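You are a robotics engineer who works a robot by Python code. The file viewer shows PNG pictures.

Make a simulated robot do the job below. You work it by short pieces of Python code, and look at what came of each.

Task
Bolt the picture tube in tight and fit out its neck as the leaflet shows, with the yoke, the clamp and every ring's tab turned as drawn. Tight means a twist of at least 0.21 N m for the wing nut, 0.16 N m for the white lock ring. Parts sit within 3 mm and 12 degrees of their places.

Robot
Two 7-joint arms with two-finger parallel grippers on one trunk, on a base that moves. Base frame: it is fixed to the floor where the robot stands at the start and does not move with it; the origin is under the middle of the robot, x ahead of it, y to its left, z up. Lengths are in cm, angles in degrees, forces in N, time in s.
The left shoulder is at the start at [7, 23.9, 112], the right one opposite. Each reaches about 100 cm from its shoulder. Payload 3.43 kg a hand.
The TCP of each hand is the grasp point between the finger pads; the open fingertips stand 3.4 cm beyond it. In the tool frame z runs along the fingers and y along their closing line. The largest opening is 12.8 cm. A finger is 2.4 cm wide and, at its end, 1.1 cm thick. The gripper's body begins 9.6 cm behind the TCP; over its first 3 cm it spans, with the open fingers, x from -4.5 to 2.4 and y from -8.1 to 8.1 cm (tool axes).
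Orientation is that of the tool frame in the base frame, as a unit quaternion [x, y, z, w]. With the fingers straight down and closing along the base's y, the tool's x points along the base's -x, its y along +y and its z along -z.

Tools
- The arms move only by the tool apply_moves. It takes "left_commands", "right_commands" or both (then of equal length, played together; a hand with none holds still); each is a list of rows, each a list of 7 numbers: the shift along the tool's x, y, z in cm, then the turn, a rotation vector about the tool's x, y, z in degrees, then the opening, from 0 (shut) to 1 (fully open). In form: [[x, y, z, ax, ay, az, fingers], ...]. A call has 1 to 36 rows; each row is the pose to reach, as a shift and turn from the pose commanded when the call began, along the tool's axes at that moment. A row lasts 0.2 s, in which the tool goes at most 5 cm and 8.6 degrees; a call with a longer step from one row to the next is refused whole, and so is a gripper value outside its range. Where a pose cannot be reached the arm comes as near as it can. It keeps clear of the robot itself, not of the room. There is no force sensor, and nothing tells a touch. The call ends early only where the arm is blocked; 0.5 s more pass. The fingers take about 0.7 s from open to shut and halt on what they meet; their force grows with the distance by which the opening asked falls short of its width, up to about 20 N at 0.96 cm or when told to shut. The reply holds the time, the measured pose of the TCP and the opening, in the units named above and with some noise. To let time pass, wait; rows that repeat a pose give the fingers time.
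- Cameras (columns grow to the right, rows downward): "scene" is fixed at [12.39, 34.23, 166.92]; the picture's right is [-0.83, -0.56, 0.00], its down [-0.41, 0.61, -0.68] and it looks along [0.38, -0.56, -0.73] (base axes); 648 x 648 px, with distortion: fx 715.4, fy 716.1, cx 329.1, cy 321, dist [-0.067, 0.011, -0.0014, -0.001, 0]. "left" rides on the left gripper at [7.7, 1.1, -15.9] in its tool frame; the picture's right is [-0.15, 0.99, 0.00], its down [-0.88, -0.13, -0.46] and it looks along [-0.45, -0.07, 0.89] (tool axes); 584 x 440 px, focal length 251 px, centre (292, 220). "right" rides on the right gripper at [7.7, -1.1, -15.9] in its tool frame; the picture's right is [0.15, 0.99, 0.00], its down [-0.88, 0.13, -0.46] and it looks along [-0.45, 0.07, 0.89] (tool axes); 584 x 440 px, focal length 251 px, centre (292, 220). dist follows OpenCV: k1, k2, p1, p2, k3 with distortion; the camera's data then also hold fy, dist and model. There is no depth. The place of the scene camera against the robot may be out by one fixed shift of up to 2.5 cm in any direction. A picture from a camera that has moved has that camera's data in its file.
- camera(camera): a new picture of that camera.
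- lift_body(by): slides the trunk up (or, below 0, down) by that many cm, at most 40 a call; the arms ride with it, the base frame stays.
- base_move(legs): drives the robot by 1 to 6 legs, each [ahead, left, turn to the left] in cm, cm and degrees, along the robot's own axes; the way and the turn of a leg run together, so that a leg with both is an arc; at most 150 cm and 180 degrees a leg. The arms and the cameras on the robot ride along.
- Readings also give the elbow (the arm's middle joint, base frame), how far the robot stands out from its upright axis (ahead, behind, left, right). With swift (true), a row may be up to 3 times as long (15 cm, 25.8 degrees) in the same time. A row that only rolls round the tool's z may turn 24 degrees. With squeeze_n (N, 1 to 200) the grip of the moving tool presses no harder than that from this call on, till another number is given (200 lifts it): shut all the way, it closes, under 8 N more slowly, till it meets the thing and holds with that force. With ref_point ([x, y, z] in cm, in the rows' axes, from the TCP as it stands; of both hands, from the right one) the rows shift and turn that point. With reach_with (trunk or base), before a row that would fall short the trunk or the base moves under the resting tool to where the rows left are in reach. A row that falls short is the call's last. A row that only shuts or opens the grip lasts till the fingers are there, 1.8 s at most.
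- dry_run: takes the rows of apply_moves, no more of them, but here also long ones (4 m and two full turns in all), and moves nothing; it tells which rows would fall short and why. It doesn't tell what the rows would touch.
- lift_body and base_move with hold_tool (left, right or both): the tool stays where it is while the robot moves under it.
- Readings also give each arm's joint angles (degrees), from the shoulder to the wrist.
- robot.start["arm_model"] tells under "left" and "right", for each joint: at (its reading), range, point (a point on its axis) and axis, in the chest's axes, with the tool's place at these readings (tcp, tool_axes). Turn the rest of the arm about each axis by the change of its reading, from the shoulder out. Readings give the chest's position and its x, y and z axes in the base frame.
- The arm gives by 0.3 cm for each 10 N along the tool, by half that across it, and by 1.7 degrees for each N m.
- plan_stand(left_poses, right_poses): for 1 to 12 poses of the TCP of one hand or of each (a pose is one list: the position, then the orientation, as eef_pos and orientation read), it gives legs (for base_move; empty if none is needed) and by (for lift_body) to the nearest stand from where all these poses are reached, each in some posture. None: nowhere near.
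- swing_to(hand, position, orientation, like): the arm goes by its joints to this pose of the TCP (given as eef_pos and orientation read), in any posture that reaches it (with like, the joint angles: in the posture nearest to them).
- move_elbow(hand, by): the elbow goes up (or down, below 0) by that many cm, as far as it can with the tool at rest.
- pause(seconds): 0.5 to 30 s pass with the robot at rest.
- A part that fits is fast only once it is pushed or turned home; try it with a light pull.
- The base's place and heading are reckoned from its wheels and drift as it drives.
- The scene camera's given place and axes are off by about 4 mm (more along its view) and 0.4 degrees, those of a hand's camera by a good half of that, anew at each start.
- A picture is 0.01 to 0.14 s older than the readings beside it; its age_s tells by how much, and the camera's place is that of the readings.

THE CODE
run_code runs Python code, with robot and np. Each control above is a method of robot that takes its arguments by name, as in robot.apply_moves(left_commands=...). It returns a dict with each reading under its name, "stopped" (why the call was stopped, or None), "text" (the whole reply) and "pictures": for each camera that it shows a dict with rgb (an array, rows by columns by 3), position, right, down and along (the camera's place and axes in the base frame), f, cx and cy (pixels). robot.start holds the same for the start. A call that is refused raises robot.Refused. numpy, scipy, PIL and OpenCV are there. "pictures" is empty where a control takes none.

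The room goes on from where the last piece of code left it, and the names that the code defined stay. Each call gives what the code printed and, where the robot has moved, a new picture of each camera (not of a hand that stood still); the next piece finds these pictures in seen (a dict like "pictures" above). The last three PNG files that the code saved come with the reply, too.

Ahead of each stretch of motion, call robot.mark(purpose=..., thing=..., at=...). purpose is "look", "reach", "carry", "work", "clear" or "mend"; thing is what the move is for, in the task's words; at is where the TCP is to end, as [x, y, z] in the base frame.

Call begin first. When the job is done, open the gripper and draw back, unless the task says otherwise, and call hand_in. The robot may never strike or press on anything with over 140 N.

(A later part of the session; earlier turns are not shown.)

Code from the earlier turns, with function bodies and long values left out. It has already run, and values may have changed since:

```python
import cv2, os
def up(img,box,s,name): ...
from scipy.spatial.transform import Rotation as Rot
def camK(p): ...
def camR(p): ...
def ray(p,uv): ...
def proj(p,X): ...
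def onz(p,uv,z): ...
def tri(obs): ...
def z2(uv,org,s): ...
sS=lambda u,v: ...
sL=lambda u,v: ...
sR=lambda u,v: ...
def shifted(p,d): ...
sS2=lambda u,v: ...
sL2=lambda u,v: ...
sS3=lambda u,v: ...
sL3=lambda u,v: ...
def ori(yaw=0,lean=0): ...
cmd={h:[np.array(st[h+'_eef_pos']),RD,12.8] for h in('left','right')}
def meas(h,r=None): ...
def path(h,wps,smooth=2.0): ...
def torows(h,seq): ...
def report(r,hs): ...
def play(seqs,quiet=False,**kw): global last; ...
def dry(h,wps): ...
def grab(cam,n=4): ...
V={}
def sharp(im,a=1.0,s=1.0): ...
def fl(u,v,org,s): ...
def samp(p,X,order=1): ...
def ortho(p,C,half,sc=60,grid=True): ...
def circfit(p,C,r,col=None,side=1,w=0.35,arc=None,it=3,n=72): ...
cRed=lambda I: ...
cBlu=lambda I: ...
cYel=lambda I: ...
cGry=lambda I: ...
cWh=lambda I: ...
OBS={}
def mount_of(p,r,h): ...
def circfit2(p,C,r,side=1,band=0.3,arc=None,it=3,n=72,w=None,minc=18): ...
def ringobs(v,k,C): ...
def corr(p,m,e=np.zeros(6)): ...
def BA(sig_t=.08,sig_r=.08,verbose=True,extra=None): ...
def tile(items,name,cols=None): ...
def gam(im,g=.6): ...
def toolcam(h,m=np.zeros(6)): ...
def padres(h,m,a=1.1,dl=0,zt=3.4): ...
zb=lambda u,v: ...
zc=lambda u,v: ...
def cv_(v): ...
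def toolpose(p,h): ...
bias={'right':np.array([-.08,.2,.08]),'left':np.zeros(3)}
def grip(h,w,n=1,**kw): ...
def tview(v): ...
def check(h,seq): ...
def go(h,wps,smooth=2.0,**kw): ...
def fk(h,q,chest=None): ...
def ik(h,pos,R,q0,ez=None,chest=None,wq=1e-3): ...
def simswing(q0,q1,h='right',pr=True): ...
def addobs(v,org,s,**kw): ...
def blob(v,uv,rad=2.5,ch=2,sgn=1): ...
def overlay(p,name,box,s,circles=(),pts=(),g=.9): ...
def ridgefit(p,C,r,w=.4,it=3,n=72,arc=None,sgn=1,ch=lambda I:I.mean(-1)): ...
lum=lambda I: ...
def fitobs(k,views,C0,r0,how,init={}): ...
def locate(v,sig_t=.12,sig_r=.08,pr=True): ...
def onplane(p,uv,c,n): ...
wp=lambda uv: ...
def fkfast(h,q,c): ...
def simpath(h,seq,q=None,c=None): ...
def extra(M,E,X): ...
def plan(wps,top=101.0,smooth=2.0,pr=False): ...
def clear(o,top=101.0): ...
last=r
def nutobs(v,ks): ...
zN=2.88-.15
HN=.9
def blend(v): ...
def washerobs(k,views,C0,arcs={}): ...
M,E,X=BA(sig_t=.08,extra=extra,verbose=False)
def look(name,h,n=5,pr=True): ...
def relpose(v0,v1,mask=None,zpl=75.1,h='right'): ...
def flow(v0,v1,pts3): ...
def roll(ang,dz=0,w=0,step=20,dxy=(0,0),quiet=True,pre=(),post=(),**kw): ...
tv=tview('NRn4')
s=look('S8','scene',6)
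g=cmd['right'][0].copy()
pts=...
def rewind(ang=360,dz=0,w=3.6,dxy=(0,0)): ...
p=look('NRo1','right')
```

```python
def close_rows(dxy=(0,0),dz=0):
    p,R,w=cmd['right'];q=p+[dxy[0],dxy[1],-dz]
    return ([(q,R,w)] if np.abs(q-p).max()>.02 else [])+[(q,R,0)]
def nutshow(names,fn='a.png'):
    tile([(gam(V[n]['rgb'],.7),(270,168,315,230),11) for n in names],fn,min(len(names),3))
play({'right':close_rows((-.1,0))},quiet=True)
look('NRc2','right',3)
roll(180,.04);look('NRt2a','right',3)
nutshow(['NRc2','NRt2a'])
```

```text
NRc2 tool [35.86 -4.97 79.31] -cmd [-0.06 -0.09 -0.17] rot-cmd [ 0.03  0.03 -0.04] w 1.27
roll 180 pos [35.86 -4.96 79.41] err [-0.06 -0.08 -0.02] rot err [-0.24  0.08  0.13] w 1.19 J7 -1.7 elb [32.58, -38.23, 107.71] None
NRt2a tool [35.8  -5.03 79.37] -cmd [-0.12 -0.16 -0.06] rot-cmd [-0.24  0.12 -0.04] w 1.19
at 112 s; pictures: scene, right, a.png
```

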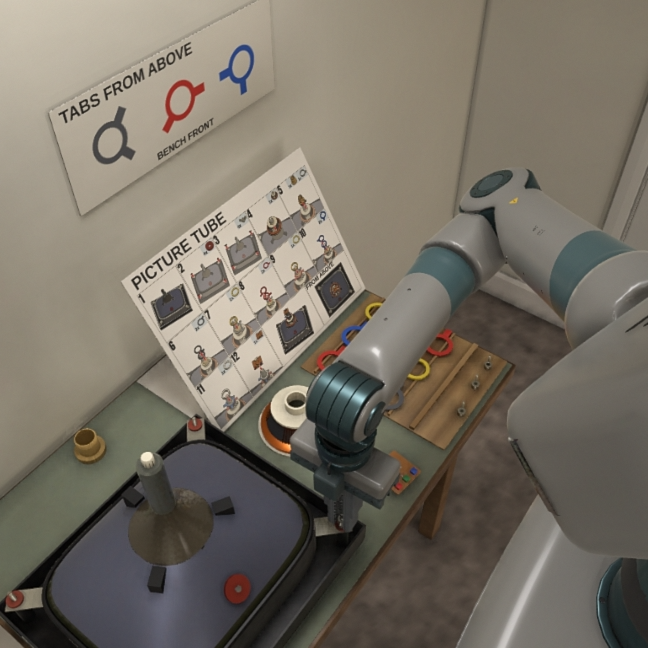

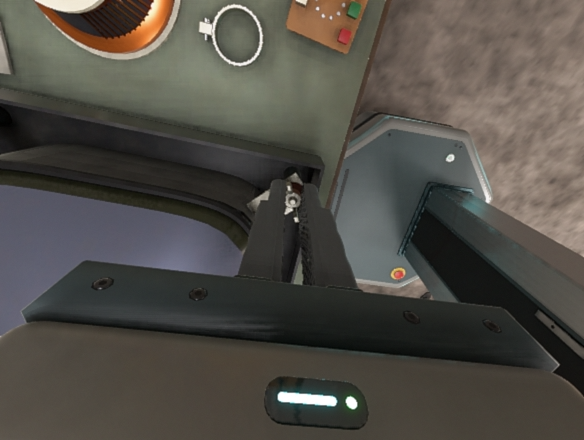

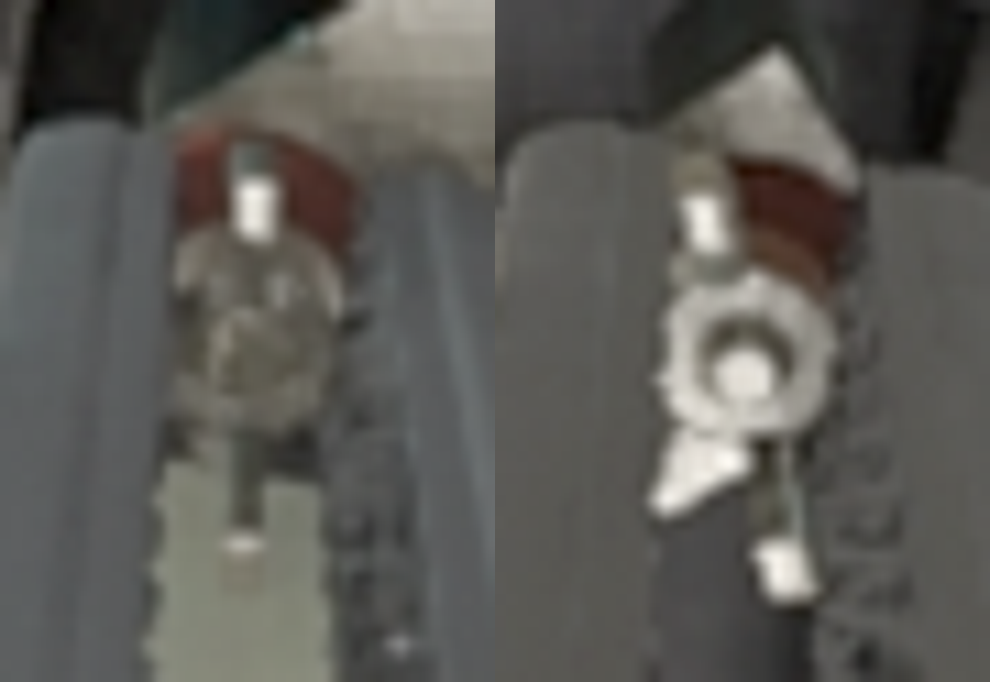

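```python
roll(60,.02,step=15);look('NRt2b','right',3)
nutshow(['NRt2a','NRt2b'])
```

```text
roll 60 pos [35.86 -4.99 79.27] err [-0.06 -0.11 -0.14] rot err [-0.25  0.05 -0.04] w 1.19 J7 54.3 elb [30.03, -38.27, 104.54] None
NRt2b tool [35.81 -5.04 79.28] -cmd [-0.12 -0.17 -0.14] rot-cmd [-0.17  0.09 -0.13] w 1.19
at 113 s; pictures: scene, right, a.png
```

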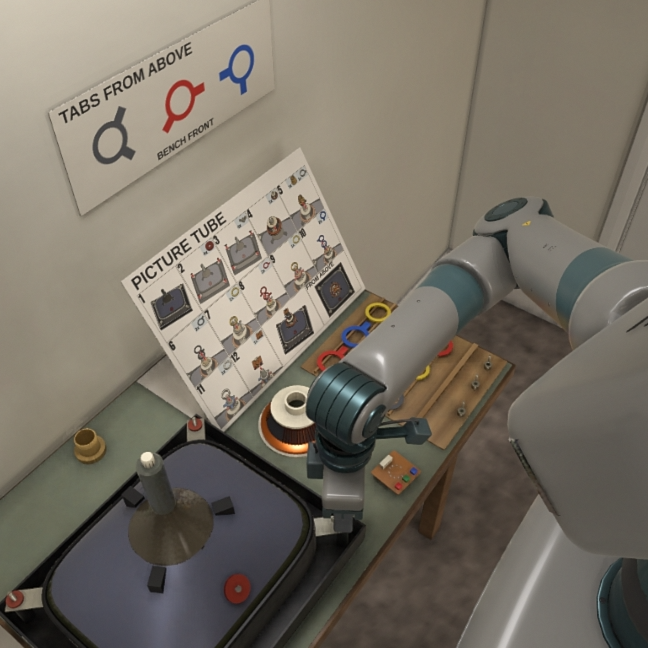

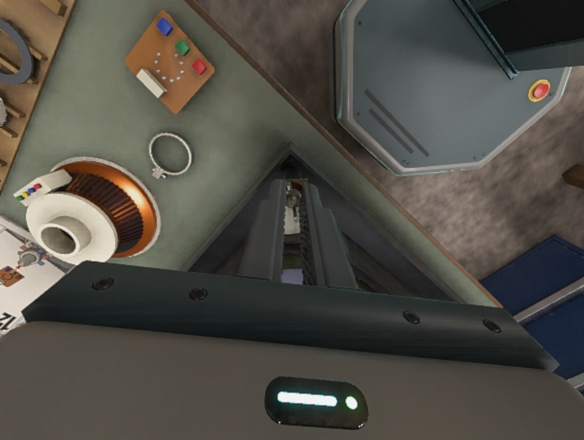

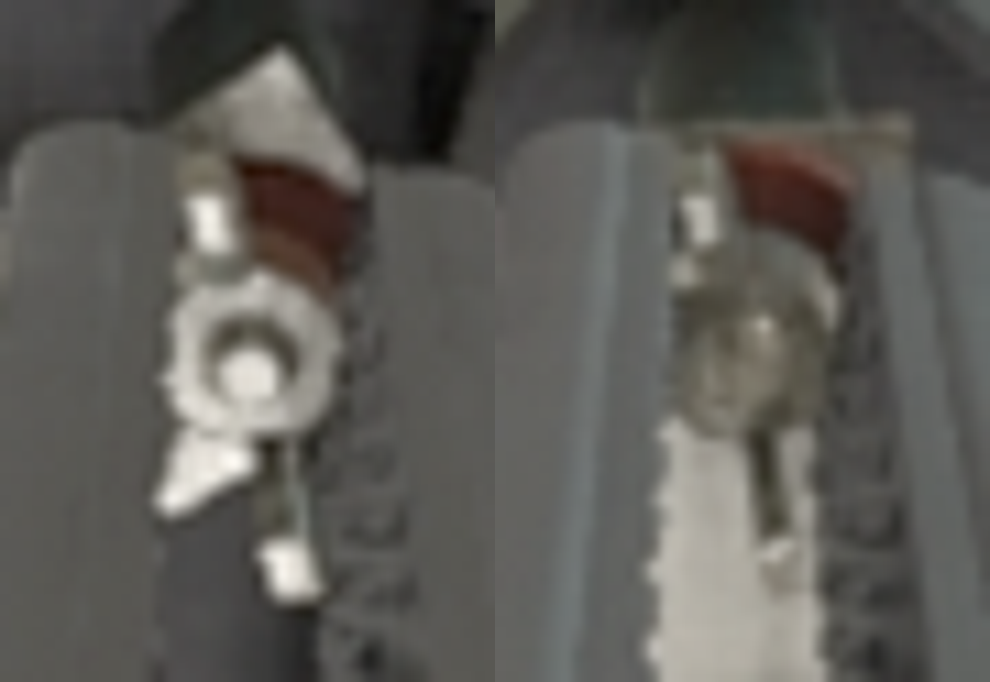

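```python
turned=354+240
def seg(ang,dz=None):
    global turned
    r=roll(ang,ang/3600 if dz is None else dz);turned+=ang
    return r['right_width']>1.33 or r['stopped']
hit=seg(120);look('NRt2c','right',3)
if not hit:
    rewind(360,dz=0);look('NRo2','right',3)
    play({'right':close_rows()},quiet=True)
    for i in range(3):
        hit=seg(120)
        if hit:break
    look('NRt3','right',3)
print(turned,hit)
nutshow([n for n in['NRo1','NRo2','NRt3'] if n in V])
```

```text
roll 120 pos [35.86 -4.89 79.31] err [-0.06 -0.01 -0.07] rot err [-0.08  0.08 -0.03] w 1.19 J7 163.5 elb [24.18, -36.34, 97.19] None
NRt2c tool [35.72 -4.95 79.28] -cmd [-0.2  -0.07 -0.1 ] rot-cmd [-0.05  0.19 -0.04] w 1.19
rewind 360 pos [35.87 -4.92 79.25] err [-0.05 -0.04 -0.13] w 3.61 J7 -165.6 elb [40.73, -34.13, 119.78] None
NRo2 tool [35.79 -5.   79.25] -cmd [-0.13 -0.12 -0.13] rot-cmd [-0.03 -0.17  0.09] w 3.61
roll 120 pos [35.94 -4.99 79.29] err [ 0.02 -0.11 -0.06] rot err [-0.22  0.06 -0.07] w 1.21 J7 -57.5 elb [34.92, -37.51, 110.97] None
roll 120 pos [35.8  -5.07 79.11] err [-0.12 -0.19 -0.2 ] rot err [-0.25  0.05 -0.15] w 1.21 J7 53.8 elb [29.91, -38.07, 104.17] None
roll 120 pos [35.92 -4.88 79.21] err [-0.   -0.   -0.07] rot err [-0.08  0.08 -0.03] w 1.21 J7 163.1 elb [24.22, -36.21, 96.84] None
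NRt3 tool [35.84 -4.97 79.23] -cmd [-0.08 -0.1  -0.05] rot-cmd [-0.04  0.12 -0.04] w 1.21
1074 None
at 126 s; pictures: scene, right, a.png
```

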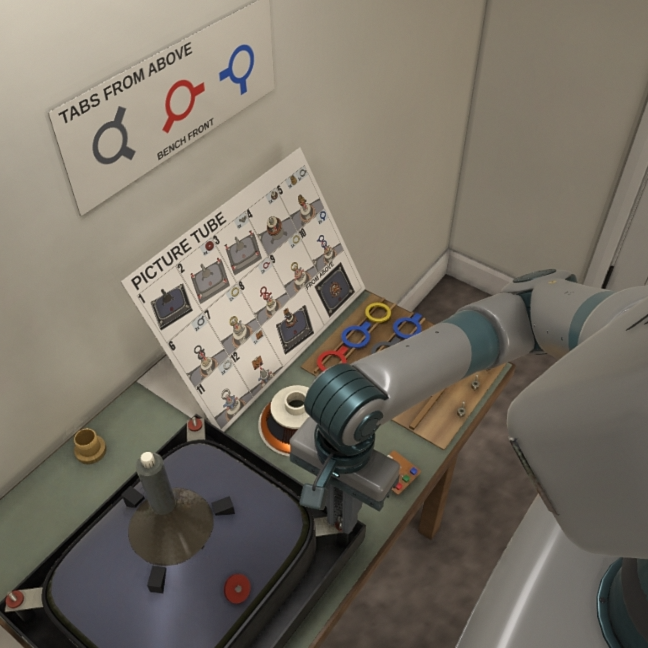

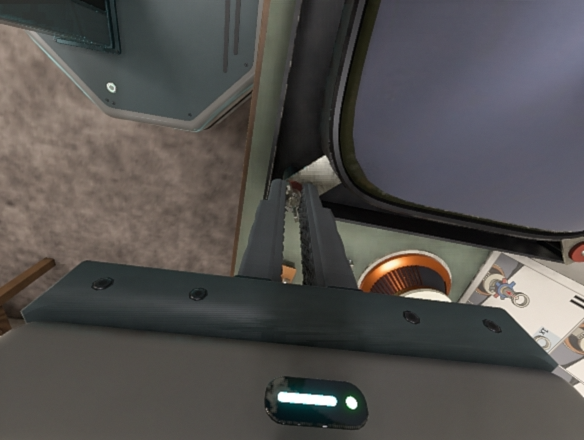

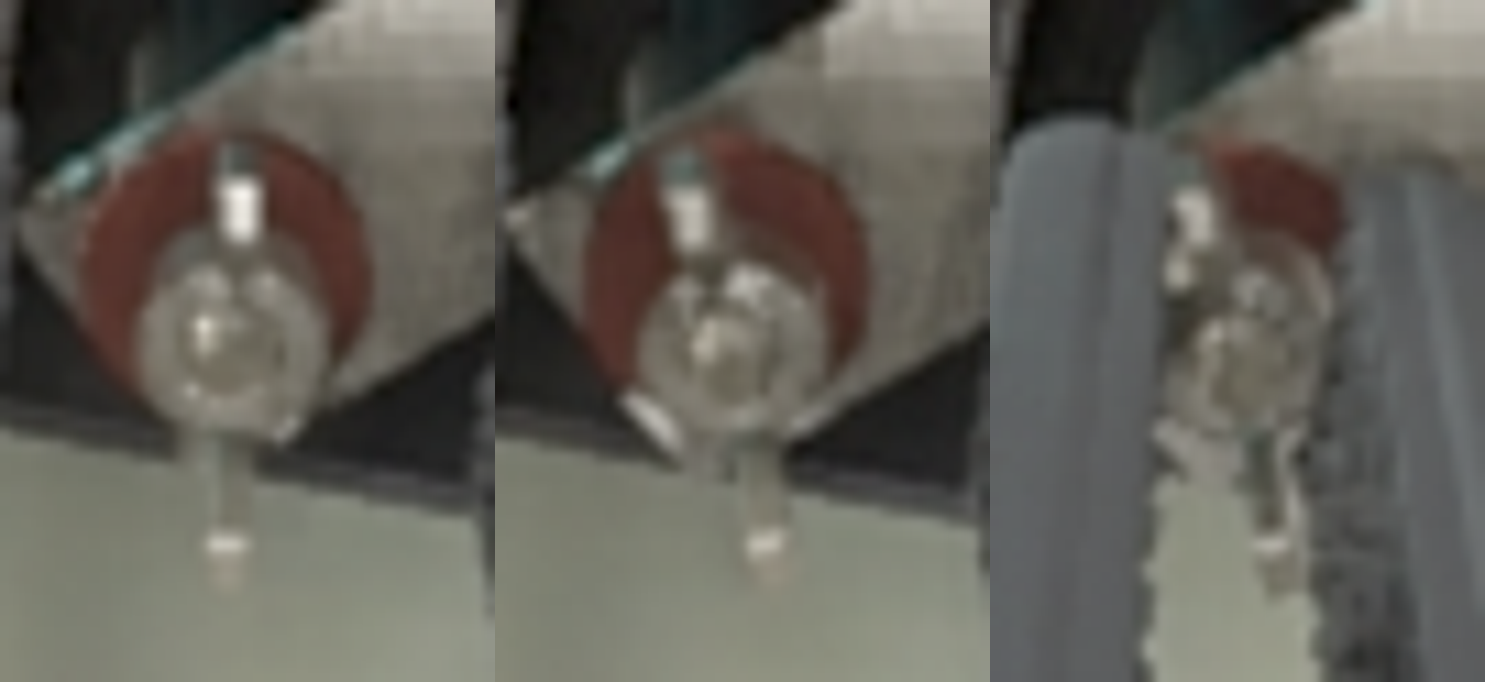

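```python
for k in range(2):
    rewind(360,dz=0);look('NRo%d'%(3+k),'right',3)
    play({'right':close_rows()},quiet=True)
    for i in range(3):
        hit=seg(120)
        if hit:break
    look('NRt%d'%(4+k),'right',3)
    if hit:break
print(turned,hit)
nutshow([n for n in['NRo1','NRo3','NRo4','NRt3','NRt4','NRt5'] if n in V])
```

```text
rewind 360 pos [35.91 -4.86 79.19] err [-0.01  0.02 -0.09] w 3.57 J7 -165.7 elb [40.6, -33.99, 119.57] None
NRo3 tool [35.82 -5.   79.23] -cmd [-0.1  -0.13 -0.05] rot-cmd [ 0.16 -0.17 -0.13] w 3.57
roll 120 pos [35.95 -4.88 79.15] err [ 0.03 -0.   -0.1 ] rot err [-0.25 -0.05 -0.07] w 1.23 J7 -57.7 elb [34.81, -37.79, 110.62] None
roll 120 pos [35.79 -4.85 79.12] err [-0.13  0.03 -0.09] rot err [-0.2   0.3  -0.26] w 1.23 J7 53.9 elb [29.85, -38.08, 104.25] None
roll 120 pos [35.79 -4.81 79.09] err [-0.13  0.07 -0.09] rot err [-0.16  0.16 -0.03] w 1.23 J7 163.1 elb [24.4, -36.1, 97.02] None
NRt4 tool [35.81 -4.96 79.12] -cmd [-0.11 -0.09 -0.06] rot-cmd [-0.14  0.01 -0.09] w 1.23
rewind 360 pos [35.91 -4.79 79.13] err [-0.01  0.09 -0.05] w 3.61 J7 -166.0 elb [40.73, -33.82, 118.97] None
NRo4 tool [35.92 -4.94 79.14] -cmd [-0.01 -0.07 -0.04] rot-cmd [-0.38  0.03  0.18] w 3.61
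roll 120 pos [36.53 -5.19 79.14] err [ 0.61 -0.31 -0.01] rot err [-0.31 -0.75  0.62] w 2.46 J7 -58.2 elb [35.0, -37.65, 111.34] None
NRt5 tool [36.44 -5.1  79.14] -cmd [ 0.52 -0.22 -0.01] rot-cmd [-0.38 -0.89  0.38] w 2.46
1554 True
at 144 s; pictures: scene, right, a.png
```

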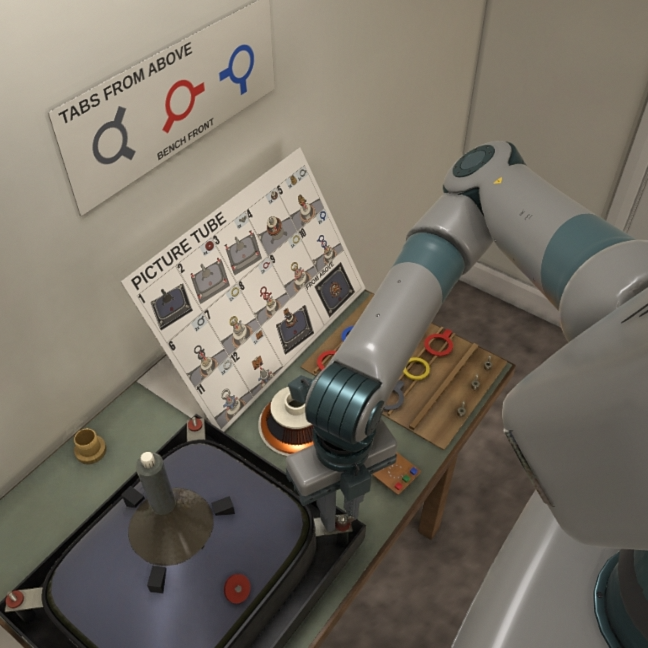

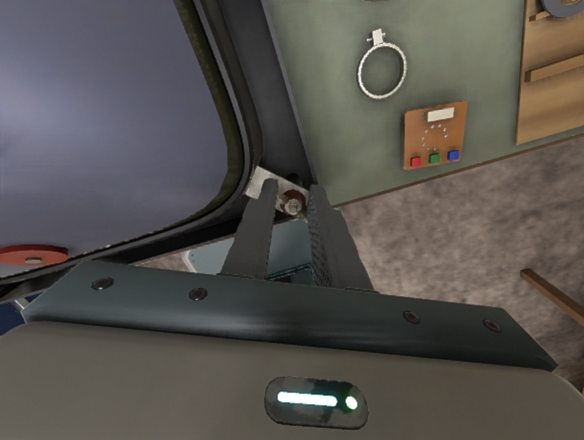

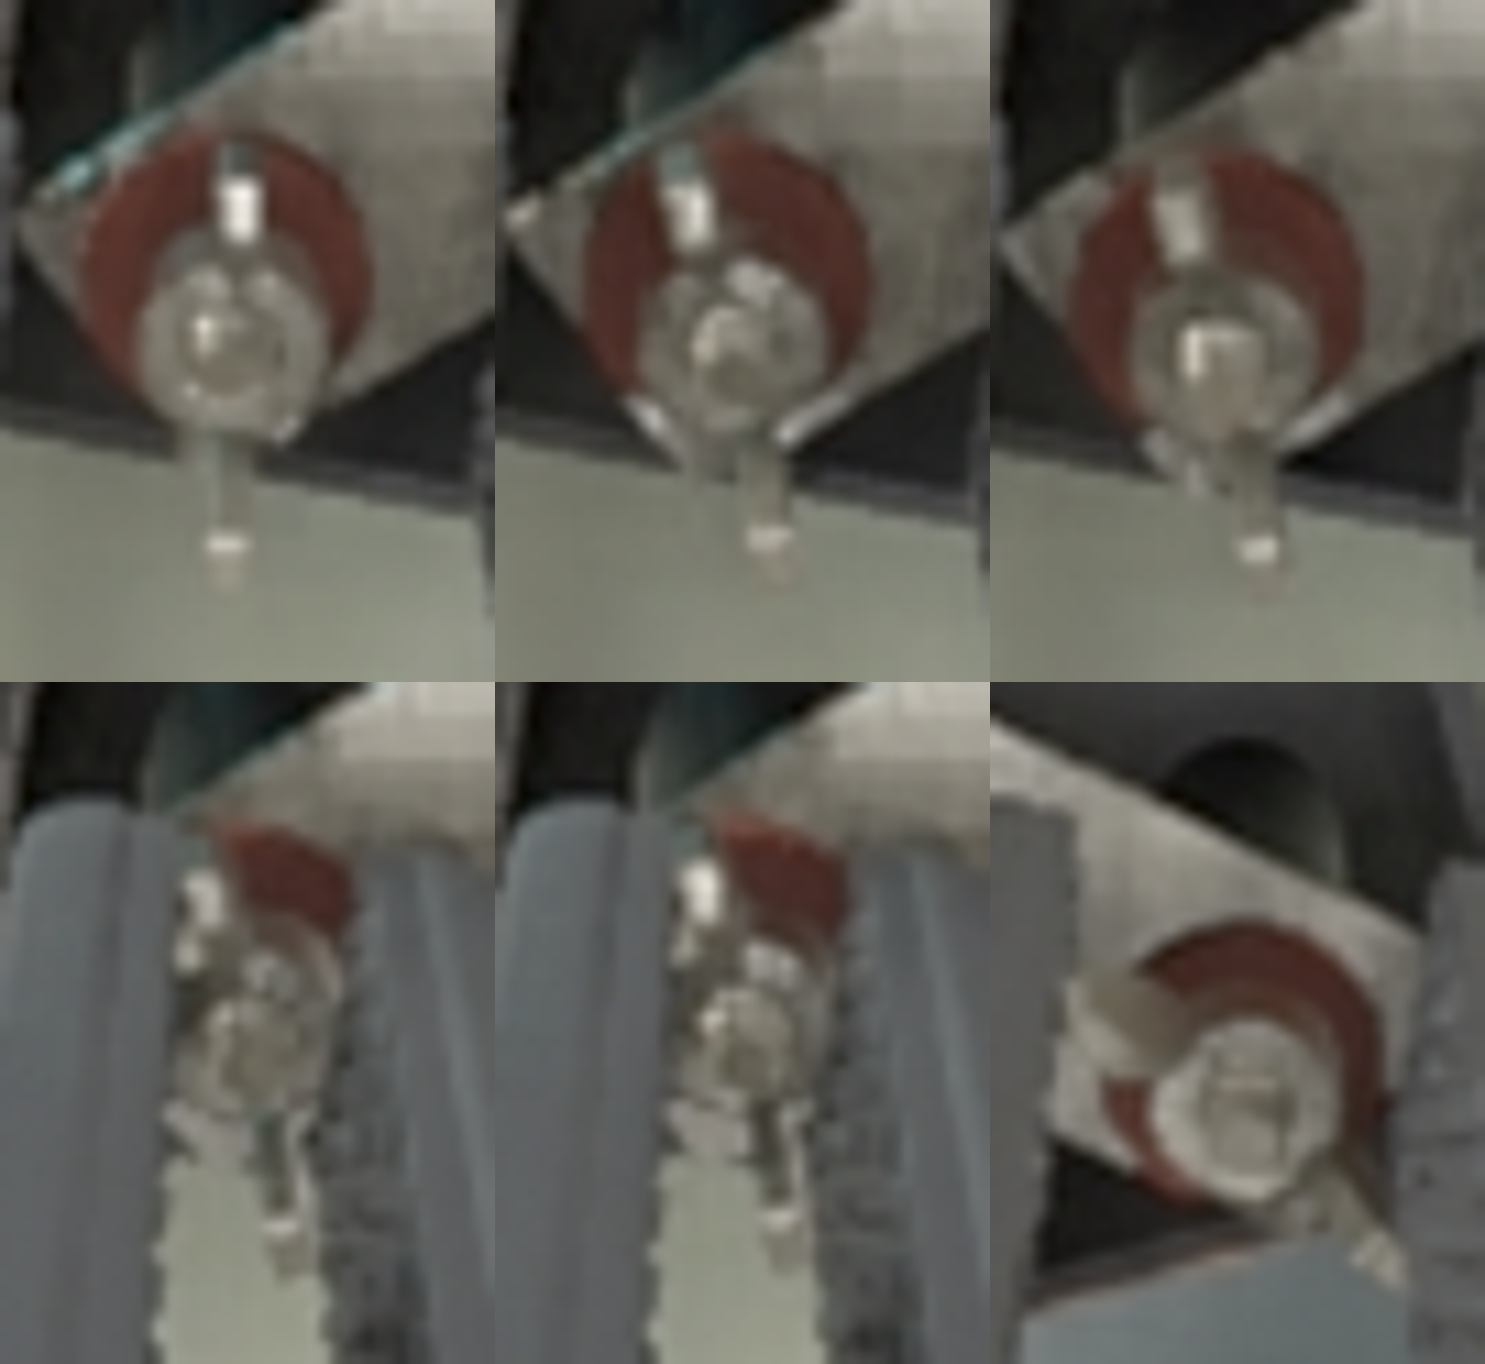

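```python
g=cmd['right'][0];Rc=cmd['right'][1]
print(Rc.as_euler('zyx',degrees=True))
bias['right']=np.array([-.02,-.1,-.08]);Rn=ori(106)
t=np.r_[X['n3'][:2],71.95]-bias['right']
wps=[(g+[0,0,3.5],None,4,2),((35,-14,84),ori(135),3.0),(t+[0,3,8],ori(110),2.5),(t+[0,0,4],Rn,2.5,3.5),(t,Rn,2.5,1.4)]
assert plan(wps)>2
robot.mark(purpose='clear',thing='wing nut',at=(g+[0,0,5]).tolist())
grip('right',4.0,quiet=True);look('NRend','right',3)
robot.mark(purpose='reach',thing='wing nut',at=t.tolist())
r=go('right',wps)
p=look('n3g','right');s=look('S9','scene',6)
nutobs('n3g',['n1','n2','n3'])
for k in['gryA','yelA']:ringobs('n3g',k,onz(V['n3g'],proj(cv_('n3g'),X[k]),X[k][2]))
t,R=locate('n3g');print(R.inv().apply(X['n3']-t))
tile([(gam(p['rgb'],.8),(255,160,335,240),8),(s['rgb'],(310,500,365,550),12),(gam(V['NRend']['rgb'],.8),(255,160,335,240),8)],'a.png')
```

```text
[  29.    0. -180.]
rows 15 min clearance upper/fore/hand [33.7 15.6 11.5] Jmin [  60.   49. -111.  115.   55.  -80.  -65.] Jmax [  70.   89. -104.  140.   63.  -48.  -56.] end [  60.   84. -111.  115.   59.  -48.  -62.] [ 13. -50. 120.]
NRend tool [35.94 -4.68 79.11] -cmd [ 0.02  0.2  -0.03] rot-cmd [-0.15 -0.14 -0.18] w 3.97
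right pos [ 32.18 -35.49  72.02] err [ 0.02 -0.11 -0.01] rot err [-0.23 -0.11  0.42] w 2.5 J [55.6, 84.3, -105.7, 115.8, 58.9, -48.3, -62.2] elb [12.5, -50.21, 119.37]
t 148.6 stopped None
n3g tool [ 32.14 -35.47  72.04] -cmd [-0.02 -0.1   0.01] rot-cmd [-0.09 -0.04  0.18] w 2.5
n1 (array([ 32.66, -46.88,  69.2 ]), np.float64(0.32521202210542993), np.float64(0.0054614414082087), np.float64(1.0))
n2 (array([ 32.64, -41.78,  69.18]), np.float64(0.33592764814550563), np.float64(0.009408616250081825), np.float64(1.0))
n3 (array([ 32.07, -35.33,  69.18]), np.float64(0.3380710734030909), np.float64(0.008234666537813545), np.float64(1.0))
n3g tool [ 32.19 -35.58  71.95] -cmd [ 0.03 -0.2  -0.08] E [-0.01 -0.15  0.03  0.01  0.03 -0.11] {'gryA': [-0.0, 0.0], 'n1': [-0.0, -0.1], 'n2': [-0.0, -0.1], 'n3': [0.0, -0.0], 'yelA': [0.0, 0.3]}
[-0.12  0.02  2.77]
at 149 s; pictures: scene, right, a.png
```

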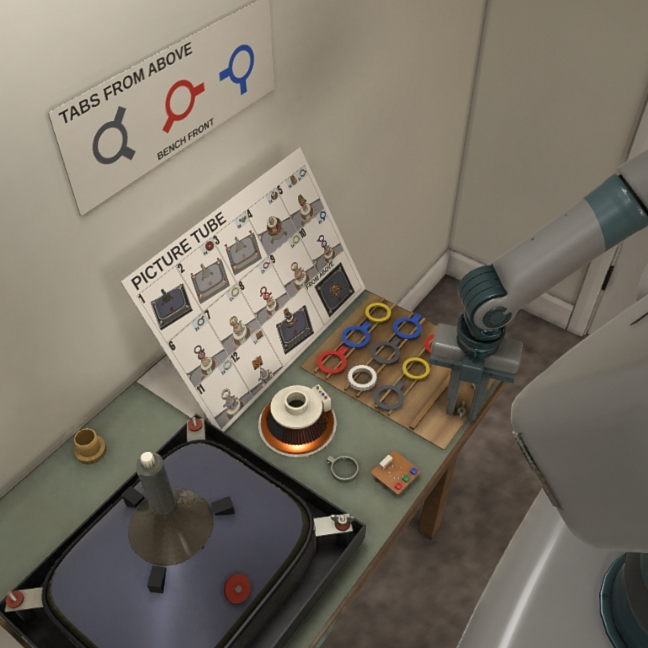

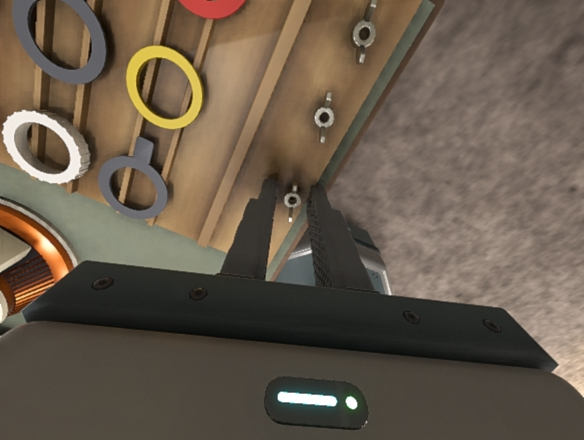

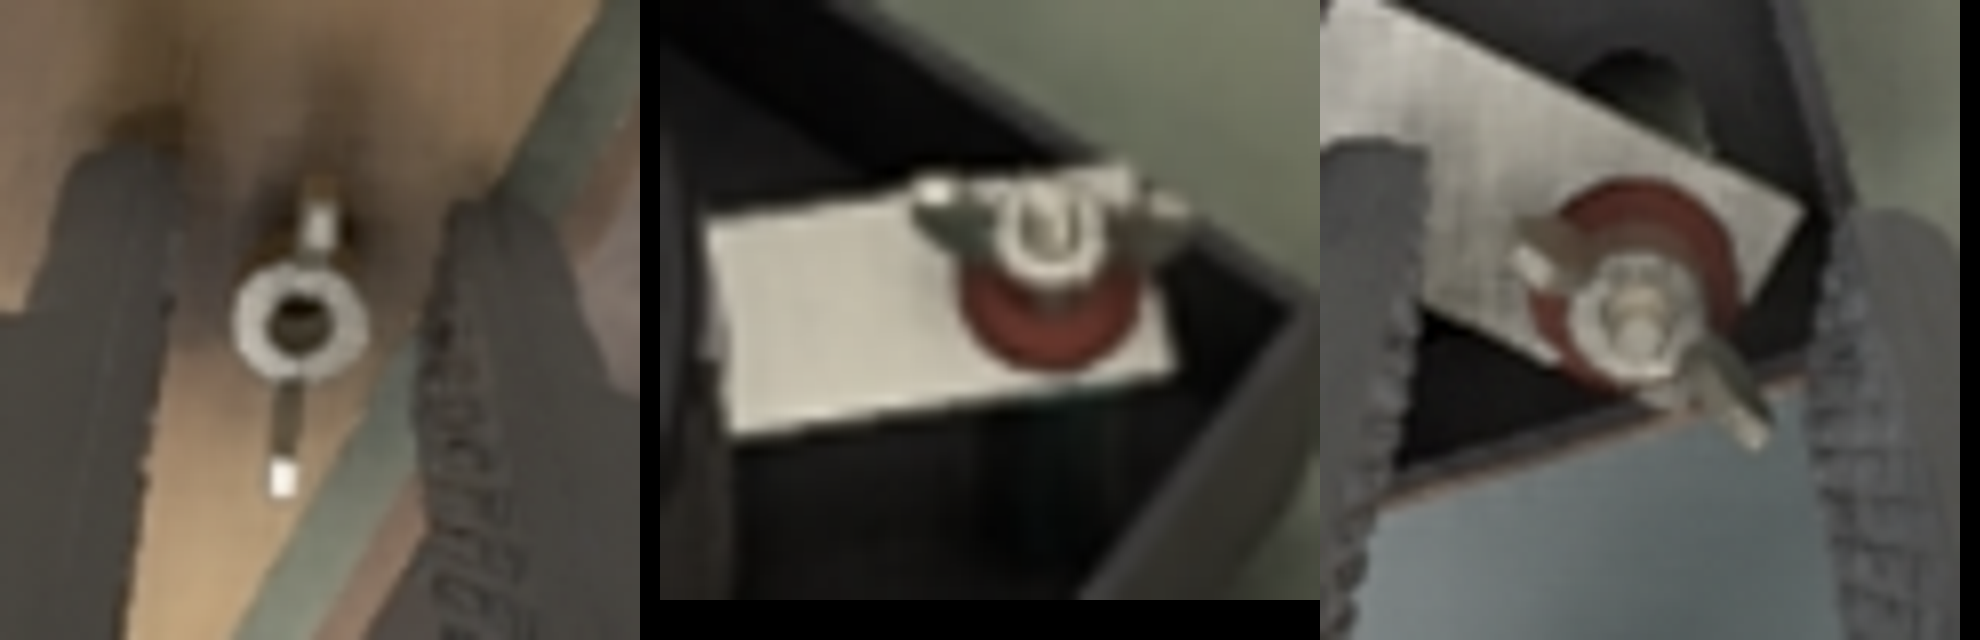

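```python
def simturn(P_,y0,q0,c=None):
    o=simpath('right',[(P_,ori(y0-a),0) for a in range(0,361,15)],q=q0,c=c)
    for x in o[::6]:print('   ',x[0].round(0),x[1][3].round(0),clear(x).round(1))
for nm,y0 in(('FL',225),('NL',320),('FR',215)):
    P_=X[nm+'top']+[0,0,2.3]
    for ez in(122,127):
        q,e,el=ik('right',P_,ori(y0),[90,0,-120,80,90,-60,-160],ez=ez,chest=last['chest position']);print(nm,ez,round(e,2));simturn(P_,y0,q)
```

```text
FL 122 0.0
    [  90.  -14. -137.   56.  122.  -53. -166.] [ 48.   5. 122.] [ 9.1  9.1 15.9]
    [  93.  -19. -147.   56.  136.  -48.  -81.] [ 47.   8. 124.] [10.8 10.5 12.5]
    [  93.  -19. -147.   56.  136.  -47.    9.] [ 47.   8. 124.] [10.9 10.6 10.2]
    [  93.  -19. -147.   56.  136.  -48.   99.] [ 47.   8. 124.] [10.9 10.6 12.8]
    [  96.  -22. -147.   58.  146.  -43.  172.] [ 46.  10. 126.] [12.8 12.5 18.1]
FL 127 0.05
    [  93.  -18. -147.   56.  135.  -48. -171.] [ 47.   7. 124.] [10.5 10.2 15.9]
    [  93.  -19. -147.   56.  136.  -47.  -81.] [ 47.   8. 124.] [10.9 10.6 12.6]
    [  93.  -19. -147.   56.  136.  -47.    9.] [ 47.   8. 124.] [10.9 10.6 10.2]
    [  93.  -19. -147.   56.  136.  -48.   99.] [ 47.   8. 124.] [10.9 10.6 12.8]
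    [  96.  -22. -147.   58.  146.  -43.  172.] [ 46.  10. 126.] [12.8 12.5 18.1]
NL 122 3.69
    [ 105.  -23. -141.  106.   90.  -32. -172.] [ 45.  11. 132.] [15.8 12.4 13.9]
    [ 102.  -22. -139.  106.   88.  -36. -106.] [ 45.  11. 130.] [14.7 12.8 11.6]
    [ 101.  -21. -137.  106.   87.  -38.  -16.] [ 46.  10. 129.] [13.8 12.3  9.8]
    [  98.  -18. -134.  106.   85.  -43.   73.] [ 47.   8. 128.] [12.3 11.3 11.8]
    [  94.  -15. -130.  106.   82.  -49.  162.] [ 48.   6. 125.] [10.1  9.8 15.2]
NL 127 3.69
    [ 105.  -23. -141.  106.   90.  -32. -172.] [ 45.  11. 132.] [15.8 12.4 13.9]
    [ 102.  -22. -139.  106.   88.  -36. -106.] [ 45.  11. 130.] [14.7 12.8 11.6]
    [ 101.  -21. -137.  106.   87.  -38.  -16.] [ 46.  10. 129.] [13.8 12.3  9.8]
    [  98.  -18. -134.  106.   85.  -43.   73.] [ 47.   8. 128.] [12.3 11.3 11.8]
    [  94.  -15. -130.  106.   82.  -49.  162.] [ 48.   6. 125.] [10.1  9.8 15.2]
FR 122 0.0
    [  89.   31. -124.   87.   91.  -55. -159.] [ 45. -27. 122.] [28.8 15.9 12.2]
    [  90.   31. -125.   87.   92.  -55.  -69.] [ 45. -27. 122.] [28.8 15.9 15.8]
    [  90.   30. -127.   87.   93.  -54.   21.] [ 45. -27. 123.] [28.7 15.9 12.2]
    [  91.   29. -129.   87.   94.  -52.  111.] [ 46. -26. 123.] [28.7 15.9 10. ]
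    [  98.   23. -143.   87.  105.  -42.  172.] [ 47. -24. 127.] [28.1 15.9 12. ]
FR 127 0.0
    [  97.   24. -141.   87.  103.  -43. -161.] [ 47. -23. 127.] [28.  15.9 12.2]
    [ 100.   21. -147.   87.  109.  -38.  -73.] [ 48. -21. 129.] [27.4 15.6 15.4]
    [ 100.   21. -147.   87.  109.  -38.   17.] [ 48. -21. 129.] [27.4 15.6 11.8]
    [ 100.   21. -147.   87.  109.  -38.  107.] [ 48. -21. 129.] [27.4 15.6  9.6]
    [ 108.   12. -147.   92.  123.  -24.  172.] [ 48. -16. 134.] [26.3 11.5  5.7]
at 149 s; pictures: none, as the robot has not moved
```

```python
g=cmd['right'][0]+Rn.apply([-.1,0,0]);zN=2.77
play({'right':[(g,Rn,2.5),(g,Rn,0)]})
p=look('n3c','right');cN=circfit(tview('n3c'),[0,0,zN],.32,lum,-1,w=.2)[0];print(cN)
bias['right']=np.array([-.15,-.08,-.1]);Y0=224
t=X['FLtop']+[0,0,zN+HN+.6]-bias['right']
wps=[(g+[0,0,2.5],Rn,0,1.5),((42,-26,85),ori(120),0),((62,-2,93),ori(165),0),((65,14,94),ori(195),0),(t+[0,-1,8],ori(220),0),(t+[0,0,4.5],ori(Y0),0,3)]
assert plan(wps)>2
robot.mark(purpose='carry',thing='wing nut',at=(t-[0,0,1.7]).tolist())
r=go('right',wps)
r=robot.move_elbow(hand='right',by=126-r['right_elbow'][2]);last=r;report(r,['right'])
assert plan([(t,None,0,1.5)])>2
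r=go('right',[(t,None,0,1.5)],smooth=1)
p=look('FLn','right');print(last['text'])
tile([(gam(p['rgb'],.8),(250,135,335,230),12)],'a.png')
```

```text
right pos [ 32.21 -35.44  72.02] err [ 0.08 -0.16 -0.01] rot err [-0.16 -0.02 -0.15] w 1.26 J [55.5, 84.3, -105.6, 115.8, 58.9, -48.4, -61.6] elb [12.5, -50.21, 119.37]
t 149.2 stopped None
n3c tool [ 32.12 -35.44  72.  ] -cmd [-0.01 -0.16 -0.03] rot-cmd [-0.03  0.01 -0.21] w 1.26
[-0.1   0.02  2.77]
rows 24 min clearance upper/fore/hand [6.6 7.7 7.7] Jmin [  56.   -4. -105.   61.   60.  -86. -157.] Jmax [ 84.  85. -91. 124.  85. -49. -62.] end [  78.   -4.  -95.   61.   82.  -81. -157.] [ 49.  -1. 115.]
right pos [64.54 27.83 85.72] err [-0.21  0.09 -0.19] rot err [ 0.09 -0.21 -0.21] w 1.26 J [80.3, -3.3, -98.1, 63.7, 84.2, -78.7, -155.4] elb [48.94, -1.98, 116.37]
t 155.2 stopped None
right pos [64.55 27.84 85.71] err [-0.2  0.1 -0.2] rot err [-0.   -0.   -0.06] w 1.26 J [95.9, -10.1, -128.8, 63.6, 116.0, -58.0, -159.6] elb [48.89, 2.12, 126.18]
t 156.7 stopped None
rows 5 min clearance upper/fore/hand [10.1 10.  16. ] Jmin [  91.  -11. -130.   59.  115.  -58. -162.] Jmax [  95.  -10. -129.   62.  116.  -57. -161.] end [  91.  -11. -130.   59.  115.  -57. -162.] [ 49.   4. 122.]
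right pos [64.6  27.8  81.33] err [-0.15  0.06 -0.08] rot err [-0.   -0.   -0.06] w 1.26 J [86.8, -8.4, -121.0, 59.4, 103.5, -62.1, -158.4] elb [48.9, 1.53, 120.37]
t 157.9 stopped None
FLn tool [64.5  27.66 81.41] -cmd [-0.24 -0.08  0.  ] rot-cmd [-0.06  0.08 -0.18] w 1.26
clock: 157.9
left_eef_pos: [49.75, 56.54, 115.09]
left_orientation: [0.0, 1.0, 0.0, -0.001]
left_width: 12.8
left_joint angles: [108.6, 67.5, -89.2, 114.2, -76.0, 103.4, -131.6]
left_elbow: [25.2, 78.6, 130.39]
right_eef_pos: [64.6, 27.8, 81.33]
right_orientation: [0.927, 0.374, 0.0, 0.0]
right_width: 1.26
right_joint angles: [86.8, -8.4, -121.0, 59.4, 103.5, -62.1, -158.4]
right_elbow: [48.9, 1.53, 120.37]
right joints allow a turn about the tool's z of: [340.0, -10.0]
trunk travel left (down, up): [-72.1, 21.9]
robot x, y, heading: [0.1, 15.94, 0.1]
stands out: [71.6, 29.9, 70.0, 30.5]
chest position: [0.39, 16.59, 124.14]
chest axes: [[1.0, 0.0006, -0.0041], [-0.0006, 1.0, -0.0022], [0.0041, 0.0022, 1.0]]
at 158 s; pictures: scene, right, a.png
```

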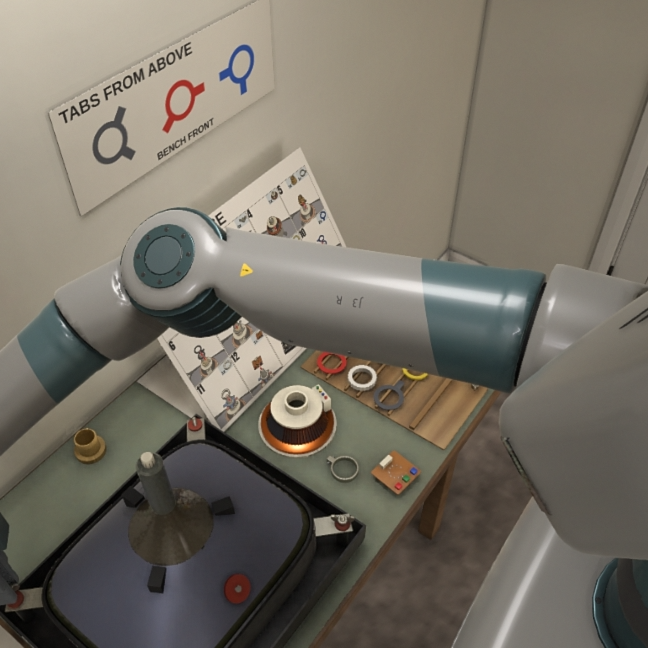

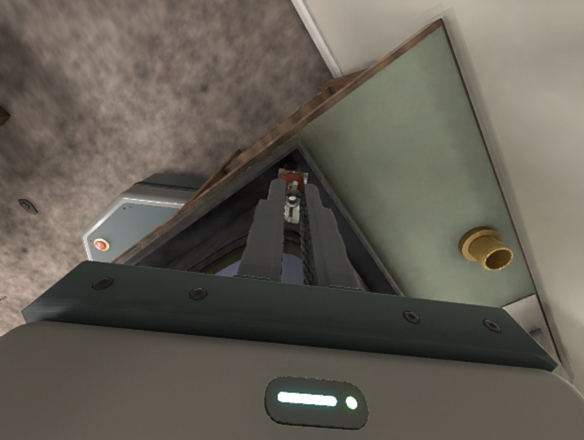

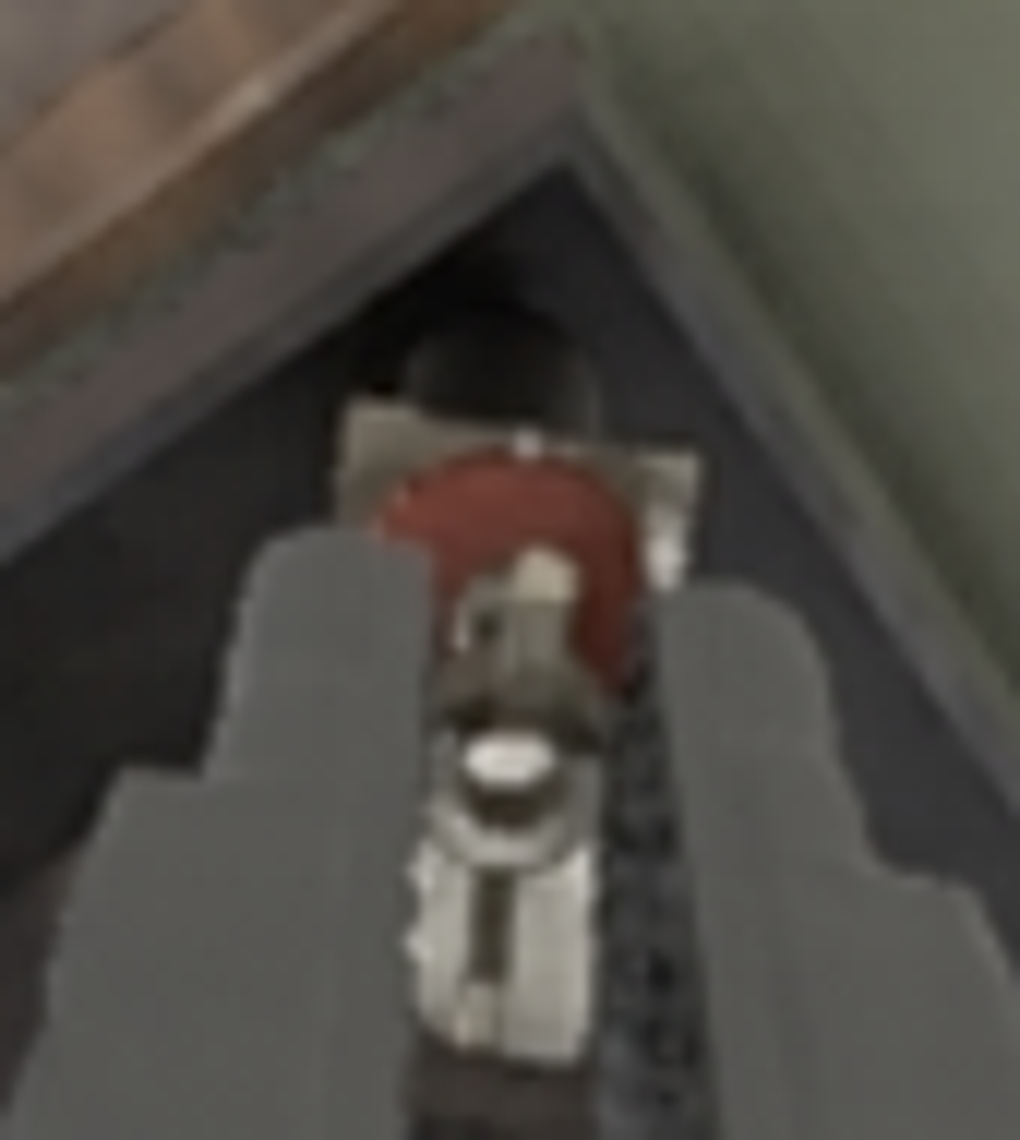

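```python
addobs('FLn',(250,135),12,FLa=(345,396),FLb=(709,455))
fitobs('btop',['FLn'],X['btop'],1.45,-1)
M,E,X=BA(sig_t=.07,extra=extra,verbose=False)
print([(k,X[k],(proj(cv_('FLn'),X[k])-OBS['FLn',k]).round(1)) for k in X if('FLn',k) in OBS])
t,R=toolpose(cv_('FLn'),'right');Nb=t+R.apply(cN+[0,0,HN]);print(t-cmd['right'][0],Nb,X['FLtop'],X['FLtop']-Nb)
p=cv_('FLn');o=circfit(p,np.r_[X['FLbase'][:2],75.27],1.1,cRed,1,w=.25,arc=[(-20,100)]);print(o)
overlay(p,'a.png',(270,165,315,225),18,[(X['FLtop'],.2,'lime'),(X['FLbase']+[0,0,.35],.3,'lime'),(Nb,.65,'yellow'),(Nb+[0,0,HN],.65,'cyan'),(Nb+[0,0,HN],.33,'cyan'),(Nb,.33,'yellow')],g=.7);
```

```text
btop FLn [77.85  3.86 71.86] r 1.46 e 0.016
[('FLa', array([64.55, 29.53, 75.1 ]), array([0.1, 0. ])), ('FLb', array([66.4 , 27.54, 75.1 ]), array([-0.,  0.])), ('btop', array([77.97,  3.89, 71.91]), array([ 0.1, -0.1]))]
[-0.18 -0.14 -0.  ] [64.51 27.51 77.74] [64.59 27.67 77.05] [ 0.08  0.16 -0.69]
(array([64.6 , 27.66, 75.27]), np.float64(1.1191853674802652), np.float64(0.010865539476527908), np.float64(1.0))
at 158 s; pictures: a.png
```

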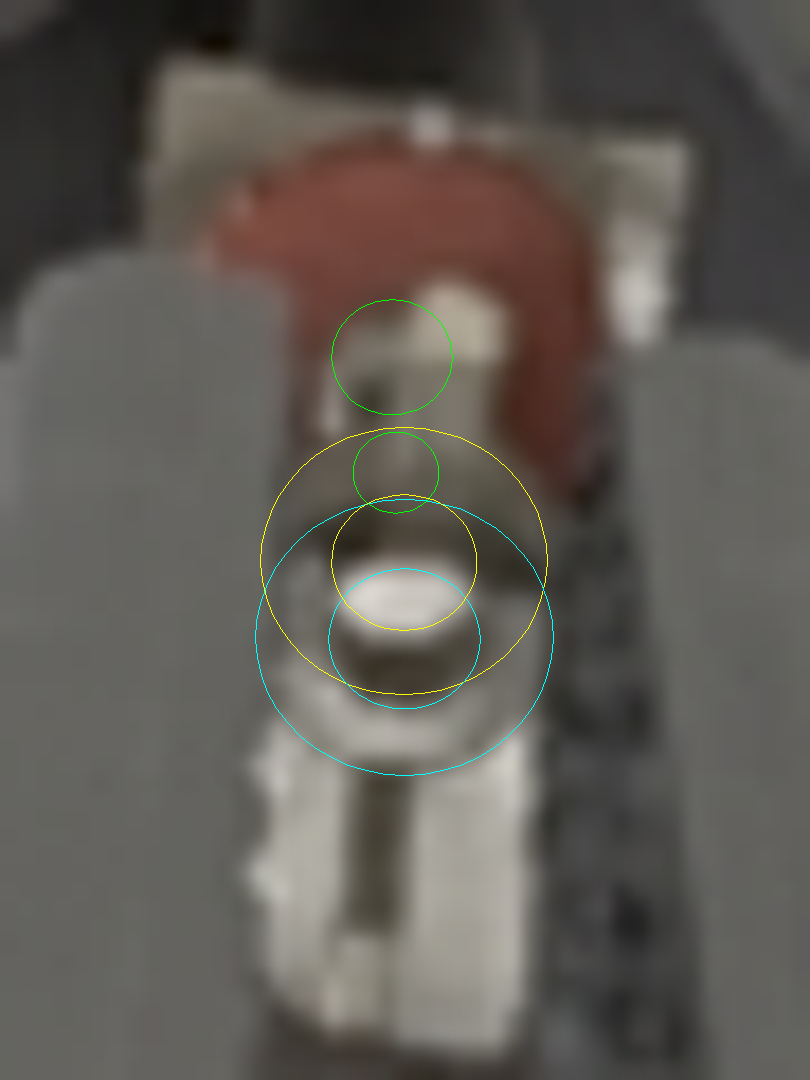

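```python
def setnut(tag,d,zb,dy=0):
    g=cmd['right'][0]+[d[0],d[1],0];Rt=cmd['right'][1]*Rot.from_euler('z',-dy,degrees=True)
    go('right',[(g-[0,0,zb-77.05-.35],Rt,0,.22),(g-[0,0,zb-77.05+.5],Rt,0,.25)],smooth=1,quiet=True)
    p=look(tag+'1','right');t,R=toolpose(p,'right')
    a,b=[cv2.cvtColor(V[n]['rgb'],cv2.COLOR_RGB2GRAY).astype(np.float32) for n in(tag,tag+'1')]
    return t[2]-cmd['right'][0][2]
e=setnut('FLn',(.06,.14),77.74,dy=6)
nutshow(['FLn','FLn1'])
```

```text
FLn1 tool [64.84 27.8  80.57] -cmd [ 0.03 -0.08  0.35] rot-cmd [-0.17  0.11 -0.19] w 1.27
at 160 s; pictures: scene, right, a.png
```

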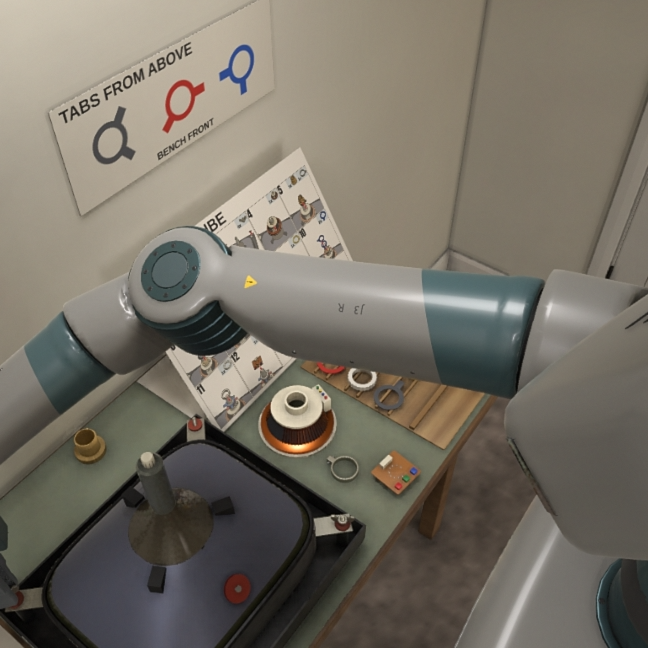

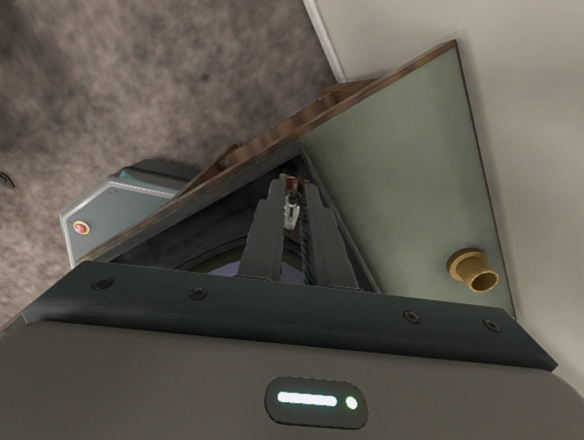

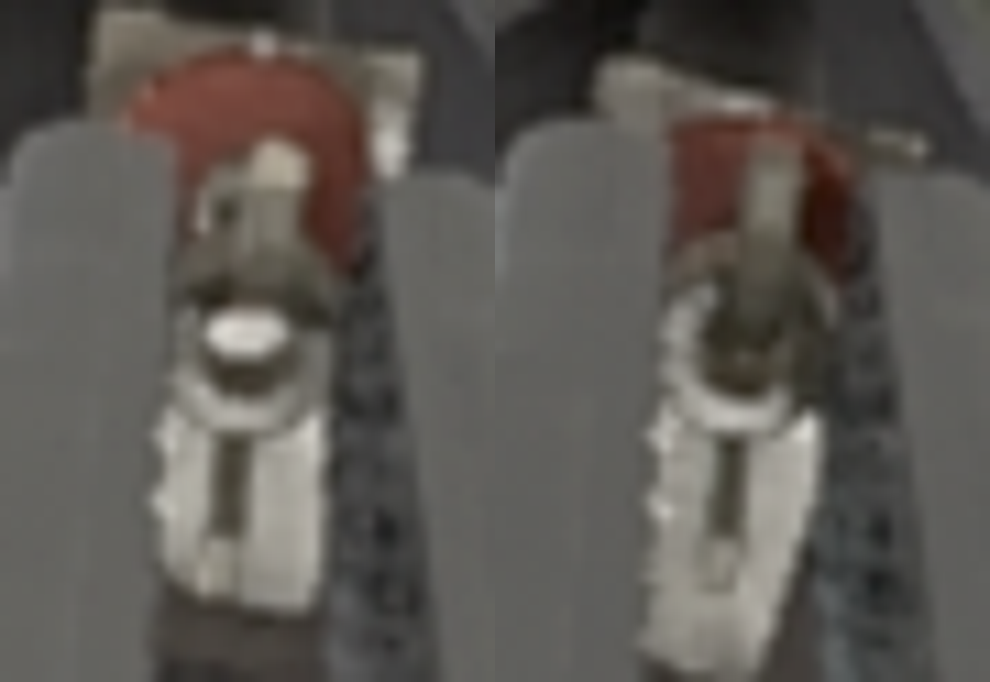

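```python
addobs('FLn1',(270,168),11,FLa=(100,58),FLb=(437,133))
fitobs('btop',['FLn1'],X['btop'],1.45,-1)
t,R=locate('FLn1',sig_t=.08);Nb=t+R.apply(cN+[0,0,HN]);print(Nb,X['FLtop']-Nb)
p=cv_('FLn1')
overlay(p,'a.png',(270,165,315,225),18,[(X['FLtop'],.2,'lime'),(Nb,.65,'yellow'),(Nb+[0,0,HN],.33,'cyan'),(Nb,.33,'yellow'),(np.r_[X['FLbase'][:2],75.27],1.12,'white')],[(X['FLa'],'red'),(X['FLb'],'red')],g=.6);
```

```text
btop FLn1 [78.    3.84 71.91] r 1.45 e 0.016
FLn1 tool [64.81 27.81 80.55] -cmd [ 0.   -0.06  0.33] E [-0.03 -0.01  0.02  0.01 -0.01 -0.  ] {'FLa': [0.1, -0.4], 'FLb': [-0.1, 0.8], 'btop': [0.0, -0.0]}
[64.75 27.71 76.88] [-0.17 -0.04  0.17]
at 160 s; pictures: a.png
```

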